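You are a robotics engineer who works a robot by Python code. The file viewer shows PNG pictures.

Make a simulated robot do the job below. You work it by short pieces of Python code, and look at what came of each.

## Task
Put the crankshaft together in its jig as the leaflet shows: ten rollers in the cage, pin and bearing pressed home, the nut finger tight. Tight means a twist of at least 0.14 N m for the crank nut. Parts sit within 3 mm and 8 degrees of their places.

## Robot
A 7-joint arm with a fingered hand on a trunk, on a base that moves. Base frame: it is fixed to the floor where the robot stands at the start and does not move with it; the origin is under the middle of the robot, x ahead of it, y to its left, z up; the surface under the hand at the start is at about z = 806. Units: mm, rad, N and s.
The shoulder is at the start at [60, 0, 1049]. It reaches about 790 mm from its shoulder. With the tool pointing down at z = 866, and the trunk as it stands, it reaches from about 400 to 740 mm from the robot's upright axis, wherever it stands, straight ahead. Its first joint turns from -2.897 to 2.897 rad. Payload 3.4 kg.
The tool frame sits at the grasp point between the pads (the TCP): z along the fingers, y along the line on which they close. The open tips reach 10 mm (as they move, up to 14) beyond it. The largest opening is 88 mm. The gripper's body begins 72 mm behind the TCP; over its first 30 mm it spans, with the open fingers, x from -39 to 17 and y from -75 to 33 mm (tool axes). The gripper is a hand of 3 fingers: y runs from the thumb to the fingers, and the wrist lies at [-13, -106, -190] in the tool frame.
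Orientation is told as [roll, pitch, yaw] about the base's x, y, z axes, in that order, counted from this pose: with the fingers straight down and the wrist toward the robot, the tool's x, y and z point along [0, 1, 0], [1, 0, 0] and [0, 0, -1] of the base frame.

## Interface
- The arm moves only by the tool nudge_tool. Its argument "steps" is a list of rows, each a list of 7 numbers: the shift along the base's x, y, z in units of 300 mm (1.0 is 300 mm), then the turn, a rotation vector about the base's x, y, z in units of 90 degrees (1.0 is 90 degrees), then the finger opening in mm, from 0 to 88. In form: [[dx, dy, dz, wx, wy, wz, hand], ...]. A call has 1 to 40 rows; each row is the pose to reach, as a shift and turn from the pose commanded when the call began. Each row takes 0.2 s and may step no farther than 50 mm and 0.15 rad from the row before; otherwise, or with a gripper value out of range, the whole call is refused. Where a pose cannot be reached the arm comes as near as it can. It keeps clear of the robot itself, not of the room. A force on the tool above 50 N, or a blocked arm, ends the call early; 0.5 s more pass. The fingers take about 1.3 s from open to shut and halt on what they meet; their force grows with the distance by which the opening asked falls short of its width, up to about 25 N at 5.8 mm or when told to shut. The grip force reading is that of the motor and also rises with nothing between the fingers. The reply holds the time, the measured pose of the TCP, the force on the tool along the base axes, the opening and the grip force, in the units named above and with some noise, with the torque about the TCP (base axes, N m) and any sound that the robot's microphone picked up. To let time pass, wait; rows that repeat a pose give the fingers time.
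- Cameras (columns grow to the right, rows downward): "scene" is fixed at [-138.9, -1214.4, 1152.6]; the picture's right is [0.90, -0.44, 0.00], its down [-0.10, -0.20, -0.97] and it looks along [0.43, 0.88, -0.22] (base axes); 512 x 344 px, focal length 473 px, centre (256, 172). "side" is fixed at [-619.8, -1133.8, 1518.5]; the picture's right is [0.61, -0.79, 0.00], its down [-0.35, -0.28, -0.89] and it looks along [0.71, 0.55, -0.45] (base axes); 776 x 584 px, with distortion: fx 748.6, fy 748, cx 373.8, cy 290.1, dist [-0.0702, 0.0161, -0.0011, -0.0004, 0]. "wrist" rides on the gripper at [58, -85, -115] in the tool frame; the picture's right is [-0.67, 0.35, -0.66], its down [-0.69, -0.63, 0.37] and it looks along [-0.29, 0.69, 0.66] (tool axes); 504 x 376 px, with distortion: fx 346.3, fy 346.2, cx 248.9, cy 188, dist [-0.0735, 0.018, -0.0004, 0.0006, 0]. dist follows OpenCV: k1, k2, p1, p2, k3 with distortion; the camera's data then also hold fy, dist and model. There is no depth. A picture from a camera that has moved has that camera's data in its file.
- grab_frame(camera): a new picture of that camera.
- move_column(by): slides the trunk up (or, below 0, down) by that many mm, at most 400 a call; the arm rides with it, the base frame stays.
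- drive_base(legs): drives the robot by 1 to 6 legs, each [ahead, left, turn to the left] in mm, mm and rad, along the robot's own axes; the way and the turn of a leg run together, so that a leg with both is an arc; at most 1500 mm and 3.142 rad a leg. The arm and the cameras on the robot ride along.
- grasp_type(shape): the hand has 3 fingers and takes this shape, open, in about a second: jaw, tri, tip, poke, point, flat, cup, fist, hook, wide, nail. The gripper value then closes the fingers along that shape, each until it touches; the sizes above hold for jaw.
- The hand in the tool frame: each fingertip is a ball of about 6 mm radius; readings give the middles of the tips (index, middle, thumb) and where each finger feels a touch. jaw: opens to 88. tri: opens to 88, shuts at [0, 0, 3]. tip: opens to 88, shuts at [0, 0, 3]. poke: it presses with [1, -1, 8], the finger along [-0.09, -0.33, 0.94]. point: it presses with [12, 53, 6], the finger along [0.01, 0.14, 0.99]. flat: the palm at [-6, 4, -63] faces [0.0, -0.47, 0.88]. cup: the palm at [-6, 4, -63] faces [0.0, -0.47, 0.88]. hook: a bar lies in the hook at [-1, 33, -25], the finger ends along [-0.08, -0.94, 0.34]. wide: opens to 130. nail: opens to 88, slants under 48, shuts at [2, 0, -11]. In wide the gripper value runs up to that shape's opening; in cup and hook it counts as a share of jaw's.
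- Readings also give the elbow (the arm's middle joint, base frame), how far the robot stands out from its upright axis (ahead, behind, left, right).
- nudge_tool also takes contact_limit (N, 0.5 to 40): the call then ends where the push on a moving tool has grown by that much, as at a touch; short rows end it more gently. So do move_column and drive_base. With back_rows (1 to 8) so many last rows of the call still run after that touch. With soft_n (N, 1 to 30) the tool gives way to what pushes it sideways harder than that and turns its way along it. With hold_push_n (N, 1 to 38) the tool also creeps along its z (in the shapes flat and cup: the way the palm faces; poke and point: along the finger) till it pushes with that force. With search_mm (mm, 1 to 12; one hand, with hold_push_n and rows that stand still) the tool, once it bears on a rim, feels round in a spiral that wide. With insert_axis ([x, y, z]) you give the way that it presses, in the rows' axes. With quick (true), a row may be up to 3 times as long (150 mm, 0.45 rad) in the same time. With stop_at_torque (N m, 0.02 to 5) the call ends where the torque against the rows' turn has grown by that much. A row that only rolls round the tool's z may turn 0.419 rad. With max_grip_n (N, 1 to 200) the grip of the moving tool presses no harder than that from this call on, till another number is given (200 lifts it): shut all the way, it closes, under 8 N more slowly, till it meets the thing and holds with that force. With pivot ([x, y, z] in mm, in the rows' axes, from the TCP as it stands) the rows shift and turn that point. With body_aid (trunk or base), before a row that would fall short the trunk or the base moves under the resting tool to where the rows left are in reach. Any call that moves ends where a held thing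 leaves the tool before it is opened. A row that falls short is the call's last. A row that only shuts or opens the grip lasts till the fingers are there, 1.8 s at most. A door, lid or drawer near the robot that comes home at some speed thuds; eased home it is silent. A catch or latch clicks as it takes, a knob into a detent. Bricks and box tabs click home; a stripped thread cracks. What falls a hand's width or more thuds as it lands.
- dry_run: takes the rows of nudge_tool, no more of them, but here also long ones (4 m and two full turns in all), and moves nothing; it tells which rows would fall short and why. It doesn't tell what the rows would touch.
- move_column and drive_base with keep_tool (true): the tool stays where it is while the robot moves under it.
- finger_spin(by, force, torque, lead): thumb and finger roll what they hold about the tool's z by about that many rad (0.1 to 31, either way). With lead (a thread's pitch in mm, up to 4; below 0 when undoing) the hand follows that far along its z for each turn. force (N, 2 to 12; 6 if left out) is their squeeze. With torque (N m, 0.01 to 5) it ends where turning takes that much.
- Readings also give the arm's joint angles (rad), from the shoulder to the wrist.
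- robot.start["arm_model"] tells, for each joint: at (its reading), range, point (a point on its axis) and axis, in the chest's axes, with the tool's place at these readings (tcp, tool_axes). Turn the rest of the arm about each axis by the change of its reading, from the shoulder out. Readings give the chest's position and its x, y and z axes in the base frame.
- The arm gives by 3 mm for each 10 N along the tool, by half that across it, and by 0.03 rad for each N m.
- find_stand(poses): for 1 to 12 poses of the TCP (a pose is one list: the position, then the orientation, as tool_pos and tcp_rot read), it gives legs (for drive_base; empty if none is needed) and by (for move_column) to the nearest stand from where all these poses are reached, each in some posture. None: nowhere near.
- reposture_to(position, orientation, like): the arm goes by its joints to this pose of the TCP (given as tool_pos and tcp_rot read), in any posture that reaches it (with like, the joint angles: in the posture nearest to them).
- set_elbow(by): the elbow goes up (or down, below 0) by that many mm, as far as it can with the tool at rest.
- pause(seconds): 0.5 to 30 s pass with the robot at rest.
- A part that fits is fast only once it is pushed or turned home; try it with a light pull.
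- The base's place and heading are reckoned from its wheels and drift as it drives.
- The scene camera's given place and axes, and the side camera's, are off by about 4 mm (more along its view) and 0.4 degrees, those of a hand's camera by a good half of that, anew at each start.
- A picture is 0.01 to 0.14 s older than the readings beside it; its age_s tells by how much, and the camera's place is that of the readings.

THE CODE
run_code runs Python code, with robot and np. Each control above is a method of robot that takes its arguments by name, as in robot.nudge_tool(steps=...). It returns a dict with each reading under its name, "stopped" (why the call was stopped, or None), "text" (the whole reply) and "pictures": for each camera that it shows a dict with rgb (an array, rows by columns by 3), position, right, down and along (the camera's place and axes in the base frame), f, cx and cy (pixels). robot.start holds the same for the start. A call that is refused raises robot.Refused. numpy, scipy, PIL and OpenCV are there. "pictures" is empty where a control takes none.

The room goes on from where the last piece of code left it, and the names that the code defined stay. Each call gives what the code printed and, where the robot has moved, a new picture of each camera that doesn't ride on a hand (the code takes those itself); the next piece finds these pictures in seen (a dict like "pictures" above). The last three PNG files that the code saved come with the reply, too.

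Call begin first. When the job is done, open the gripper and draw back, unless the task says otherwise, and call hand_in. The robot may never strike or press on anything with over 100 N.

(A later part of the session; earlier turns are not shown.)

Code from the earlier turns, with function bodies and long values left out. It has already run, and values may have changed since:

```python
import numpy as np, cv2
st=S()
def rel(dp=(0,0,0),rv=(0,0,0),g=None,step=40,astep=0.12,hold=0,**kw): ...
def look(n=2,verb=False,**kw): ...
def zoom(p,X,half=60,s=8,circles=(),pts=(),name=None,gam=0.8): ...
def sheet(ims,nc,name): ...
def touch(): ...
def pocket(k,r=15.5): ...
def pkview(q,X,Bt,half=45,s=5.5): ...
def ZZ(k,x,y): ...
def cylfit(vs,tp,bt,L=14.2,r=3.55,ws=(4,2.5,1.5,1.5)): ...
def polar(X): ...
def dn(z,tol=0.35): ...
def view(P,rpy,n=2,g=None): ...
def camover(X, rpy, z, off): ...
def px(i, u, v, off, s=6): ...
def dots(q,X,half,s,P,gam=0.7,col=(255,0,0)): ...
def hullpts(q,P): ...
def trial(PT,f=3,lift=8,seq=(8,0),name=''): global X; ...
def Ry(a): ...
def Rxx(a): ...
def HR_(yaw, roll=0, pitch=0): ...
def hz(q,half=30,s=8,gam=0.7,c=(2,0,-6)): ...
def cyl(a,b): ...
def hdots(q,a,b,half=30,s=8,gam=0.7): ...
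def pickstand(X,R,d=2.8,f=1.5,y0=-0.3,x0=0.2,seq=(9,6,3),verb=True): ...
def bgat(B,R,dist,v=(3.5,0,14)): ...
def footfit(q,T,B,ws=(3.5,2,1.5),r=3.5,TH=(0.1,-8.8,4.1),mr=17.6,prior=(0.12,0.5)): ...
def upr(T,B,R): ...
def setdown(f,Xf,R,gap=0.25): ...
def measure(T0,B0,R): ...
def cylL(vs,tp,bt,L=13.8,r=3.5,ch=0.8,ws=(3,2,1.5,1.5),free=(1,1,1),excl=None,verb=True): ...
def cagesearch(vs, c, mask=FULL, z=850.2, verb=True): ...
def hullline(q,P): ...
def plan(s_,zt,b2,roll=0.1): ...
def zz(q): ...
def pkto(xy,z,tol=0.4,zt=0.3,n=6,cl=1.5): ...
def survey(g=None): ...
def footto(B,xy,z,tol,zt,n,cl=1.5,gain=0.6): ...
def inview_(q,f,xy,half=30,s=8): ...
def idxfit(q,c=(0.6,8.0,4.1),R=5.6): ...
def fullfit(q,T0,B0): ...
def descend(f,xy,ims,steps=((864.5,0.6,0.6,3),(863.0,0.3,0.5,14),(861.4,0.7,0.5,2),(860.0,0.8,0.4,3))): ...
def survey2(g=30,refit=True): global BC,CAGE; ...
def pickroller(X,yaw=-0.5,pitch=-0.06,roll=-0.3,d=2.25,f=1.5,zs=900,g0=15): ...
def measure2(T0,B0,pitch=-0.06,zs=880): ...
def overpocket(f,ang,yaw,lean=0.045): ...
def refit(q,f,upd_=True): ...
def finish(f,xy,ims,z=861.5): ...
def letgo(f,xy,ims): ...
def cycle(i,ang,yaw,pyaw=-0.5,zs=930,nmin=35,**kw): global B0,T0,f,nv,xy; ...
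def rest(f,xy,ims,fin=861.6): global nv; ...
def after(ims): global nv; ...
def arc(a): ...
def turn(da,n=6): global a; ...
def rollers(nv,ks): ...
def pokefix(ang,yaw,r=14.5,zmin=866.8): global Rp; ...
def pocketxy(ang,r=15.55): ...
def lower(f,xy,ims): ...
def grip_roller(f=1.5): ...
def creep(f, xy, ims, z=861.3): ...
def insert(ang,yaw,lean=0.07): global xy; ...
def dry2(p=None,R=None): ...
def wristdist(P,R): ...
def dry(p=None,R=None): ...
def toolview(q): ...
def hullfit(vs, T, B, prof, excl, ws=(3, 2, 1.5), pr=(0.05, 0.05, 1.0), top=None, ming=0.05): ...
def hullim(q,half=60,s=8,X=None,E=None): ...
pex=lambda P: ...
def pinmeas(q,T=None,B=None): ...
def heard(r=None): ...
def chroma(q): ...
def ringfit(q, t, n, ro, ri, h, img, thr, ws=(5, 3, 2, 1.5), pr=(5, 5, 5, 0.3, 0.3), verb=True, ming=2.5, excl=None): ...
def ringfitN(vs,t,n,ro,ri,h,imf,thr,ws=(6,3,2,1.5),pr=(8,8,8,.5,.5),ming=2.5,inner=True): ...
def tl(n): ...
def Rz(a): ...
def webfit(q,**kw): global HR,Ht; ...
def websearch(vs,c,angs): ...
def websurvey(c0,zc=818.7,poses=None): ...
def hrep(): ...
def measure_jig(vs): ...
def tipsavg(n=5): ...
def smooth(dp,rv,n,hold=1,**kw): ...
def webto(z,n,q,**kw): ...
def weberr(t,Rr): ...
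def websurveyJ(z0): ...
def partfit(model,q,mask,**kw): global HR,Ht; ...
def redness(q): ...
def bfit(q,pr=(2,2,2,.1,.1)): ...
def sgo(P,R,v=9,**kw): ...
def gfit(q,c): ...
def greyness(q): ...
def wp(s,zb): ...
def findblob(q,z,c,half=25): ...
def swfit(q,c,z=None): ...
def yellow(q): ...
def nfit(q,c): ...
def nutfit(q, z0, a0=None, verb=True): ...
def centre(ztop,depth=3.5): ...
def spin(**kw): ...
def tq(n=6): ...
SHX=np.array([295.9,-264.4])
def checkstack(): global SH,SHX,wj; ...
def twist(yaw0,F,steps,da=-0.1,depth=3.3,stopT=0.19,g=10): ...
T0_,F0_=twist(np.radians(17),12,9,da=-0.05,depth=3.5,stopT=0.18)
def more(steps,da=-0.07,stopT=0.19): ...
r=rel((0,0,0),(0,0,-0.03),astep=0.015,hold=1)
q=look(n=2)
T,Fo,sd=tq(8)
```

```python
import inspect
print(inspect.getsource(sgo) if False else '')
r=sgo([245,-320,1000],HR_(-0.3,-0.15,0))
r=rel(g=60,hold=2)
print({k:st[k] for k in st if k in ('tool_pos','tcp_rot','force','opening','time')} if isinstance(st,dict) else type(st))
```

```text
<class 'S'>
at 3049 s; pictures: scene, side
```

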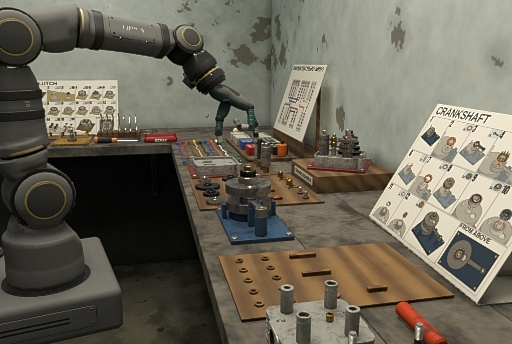

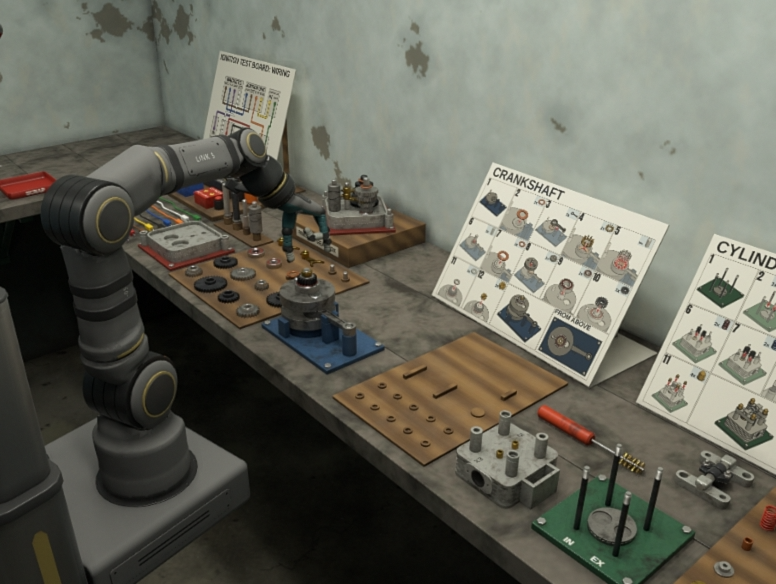

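```python
from PIL import Image
r=robot.pause(seconds=2)
print(r['text'][:900])
w=robot.grab_frame(camera='wrist')['pictures']['wrist']['rgb']
Image.fromarray(np.asarray(w).astype('uint8')).resize((1008,752),Image.LANCZOS).save('final_wrist.png')
s=robot.grab_frame(camera='scene')['pictures']['scene']['rgb']
Image.fromarray(np.asarray(s).astype('uint8')).crop((190,140,320,255)).resize((1040,920),Image.LANCZOS).save('final_scene.png')
s=robot.grab_frame(camera='side')['pictures']['side']['rgb']
Image.fromarray(np.asarray(s).astype('uint8')).crop((240,230,640,400)).resize((1600,680),Image.LANCZOS).save('final_side.png')
```

```text
clock: 3050.8
tool_pos: [247.1, -320.3, 997.3]
tcp_rot: [-0.149, 0.001, -0.3]
ft_force: [0.1, 0.6, 0.5]
mean force: [-0.03, 0.12, -0.16]
ft_torque: [-0.01, 0.01, 0.02]
finger_gap: 62.0
grip_force: 0.1
shape: tip
fingertips: [[-0.1, 35.0, 4.8], [-7.1, -2.7, -40.2], [-0.3, -37.0, 3.6]]
joint angles: [-0.194, -0.208, -0.009, 1.901, -0.489, 0.965, 0.618]
elbow: [-158.4, -331.7, 1189.2]
trunk travel left (down, up): [-403.0, 187.0]
robot x, y, heading: [-195.7, -326.2, 0.003]
stands out: [492.0, 245.0, 243.0, 243.0]
chest position: [-197.6, -326.2, 929.8]
chest axes: [[1.0, 0.0003, 0.0006], [-0.0003, 1.0, -0.0006], [-0.0006, 0.0006, 1.0]]
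at 3051 s; pictures: scene, side, final_wrist.png, final_scene.png, final_side.png
```

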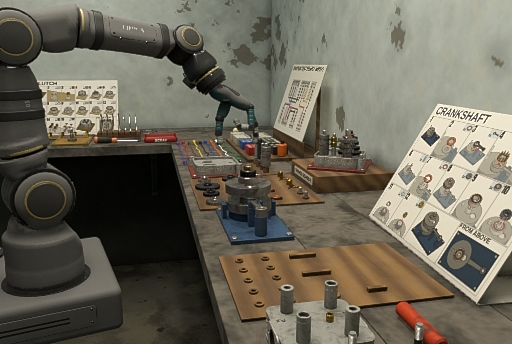

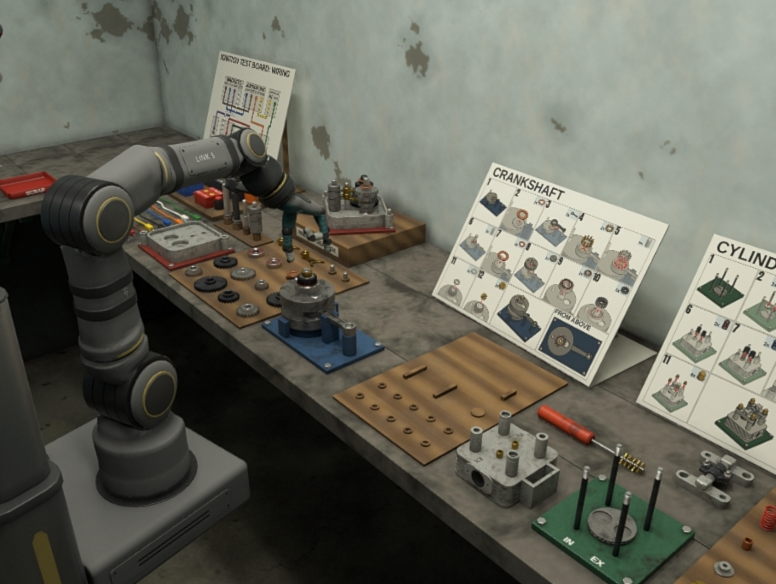

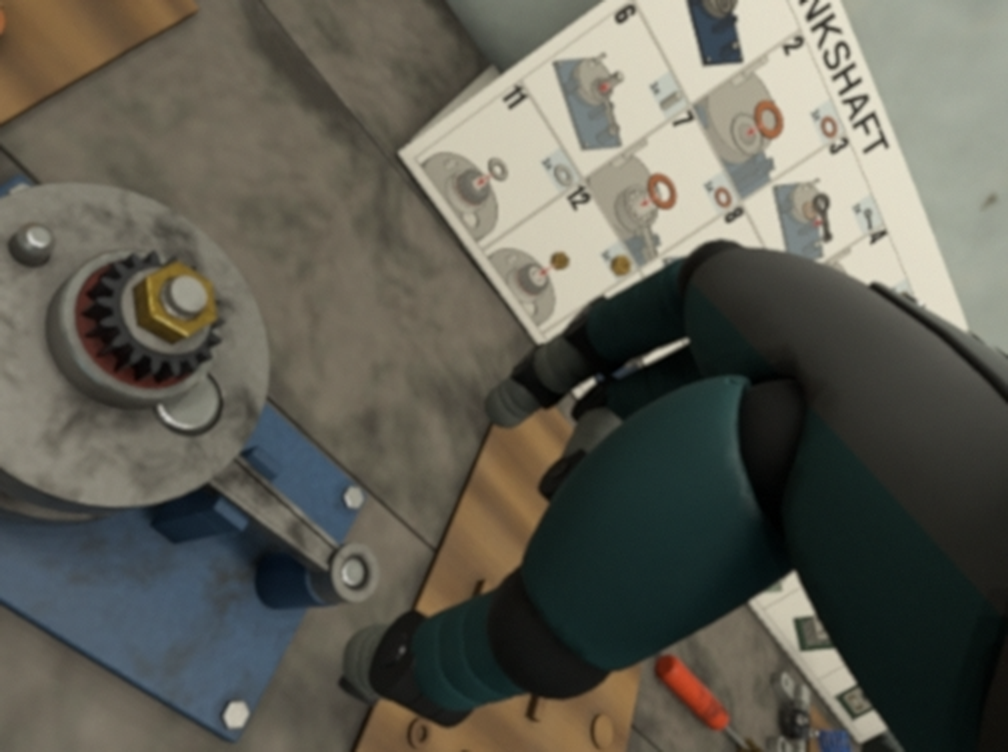

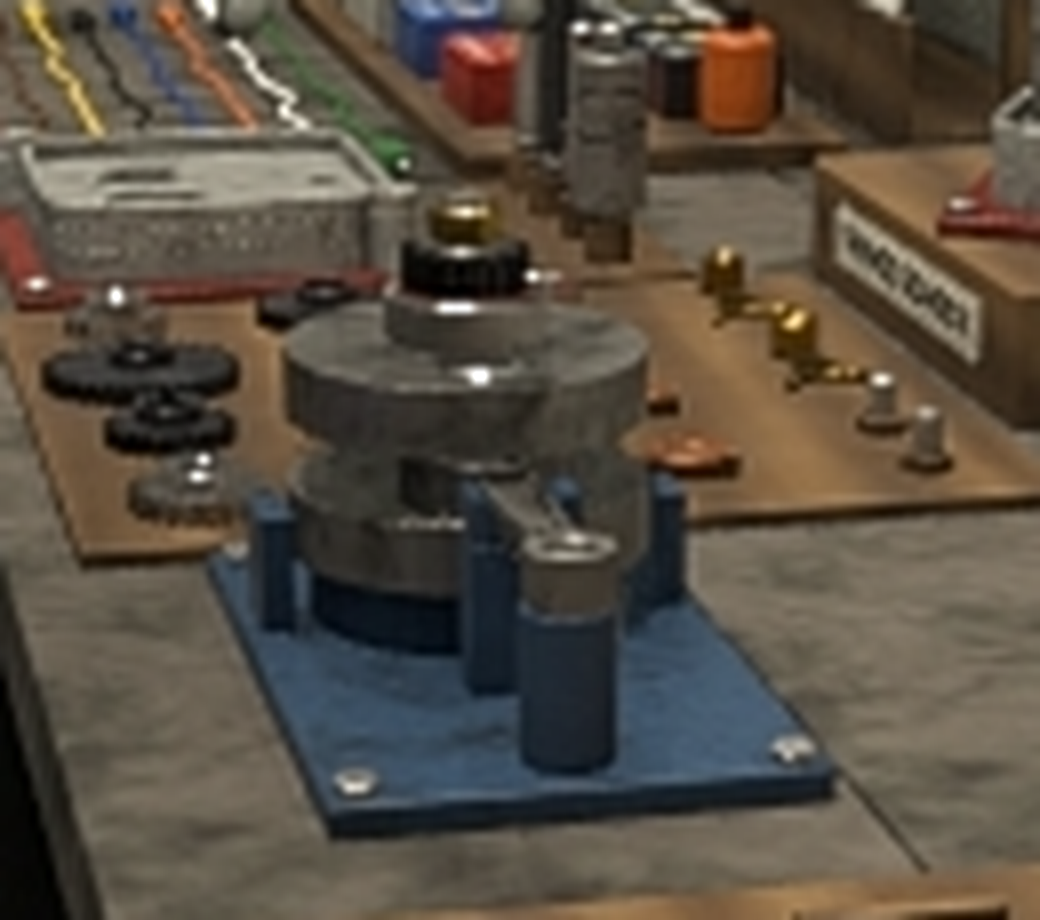

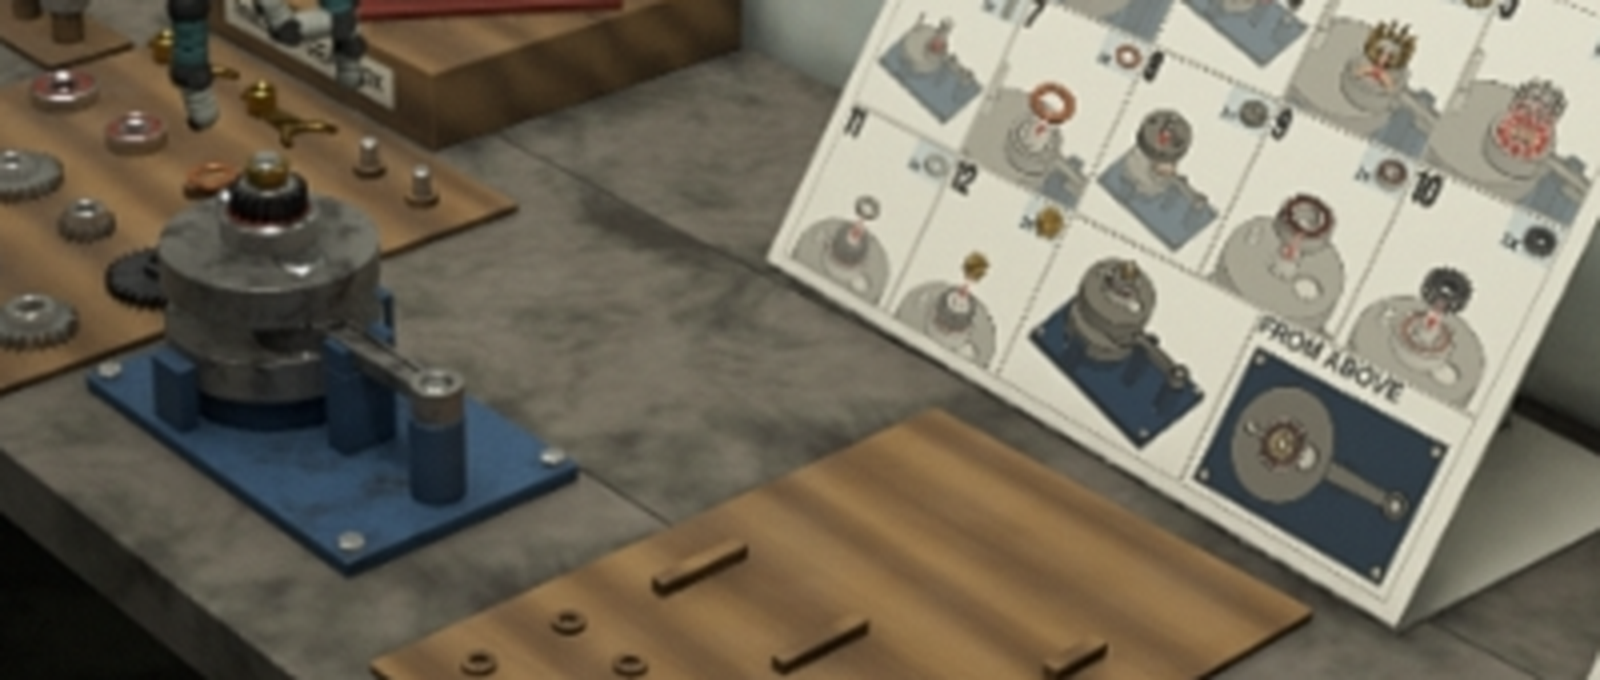

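```python
r=sgo([235,-335,1060],HR_(-0.3,-0.1,0))
r=robot.pause(seconds=1)
print(r['text'][:330])
```

```text
clock: 3053.7
tool_pos: [232.5, -335.5, 1062.1]
tcp_rot: [-0.105, 0.003, -0.298]
ft_force: [-0.5, 0.3, 0.1]
mean force: [-0.01, -0.19, -0.1]
ft_torque: [-0.01, 0.01, 0.01]
finger_gap: 62.0
grip_force: 0.1
shape: tip
fingertips: [[-0.1, 35.0, 4.8], [-7.1, -2.7, -40.2], [-0.3, -37.0, 3.6]]
joint angles: [-0.188, -0.257, -0.065, 1.
at 3054 s; pictures: scene, side
```

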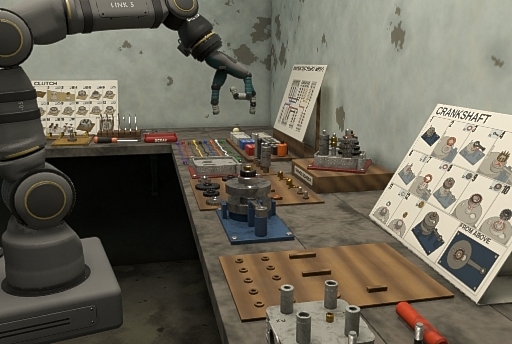

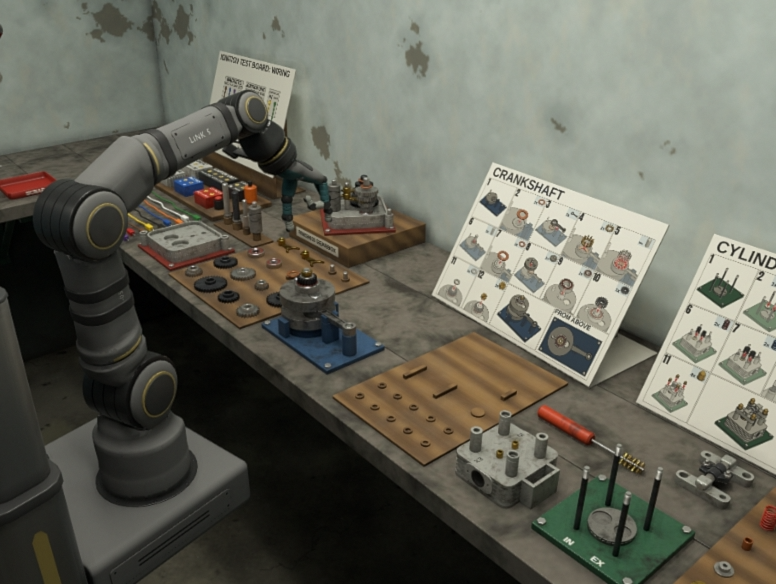

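Request:
hand_in()

```text
Handed in.
```

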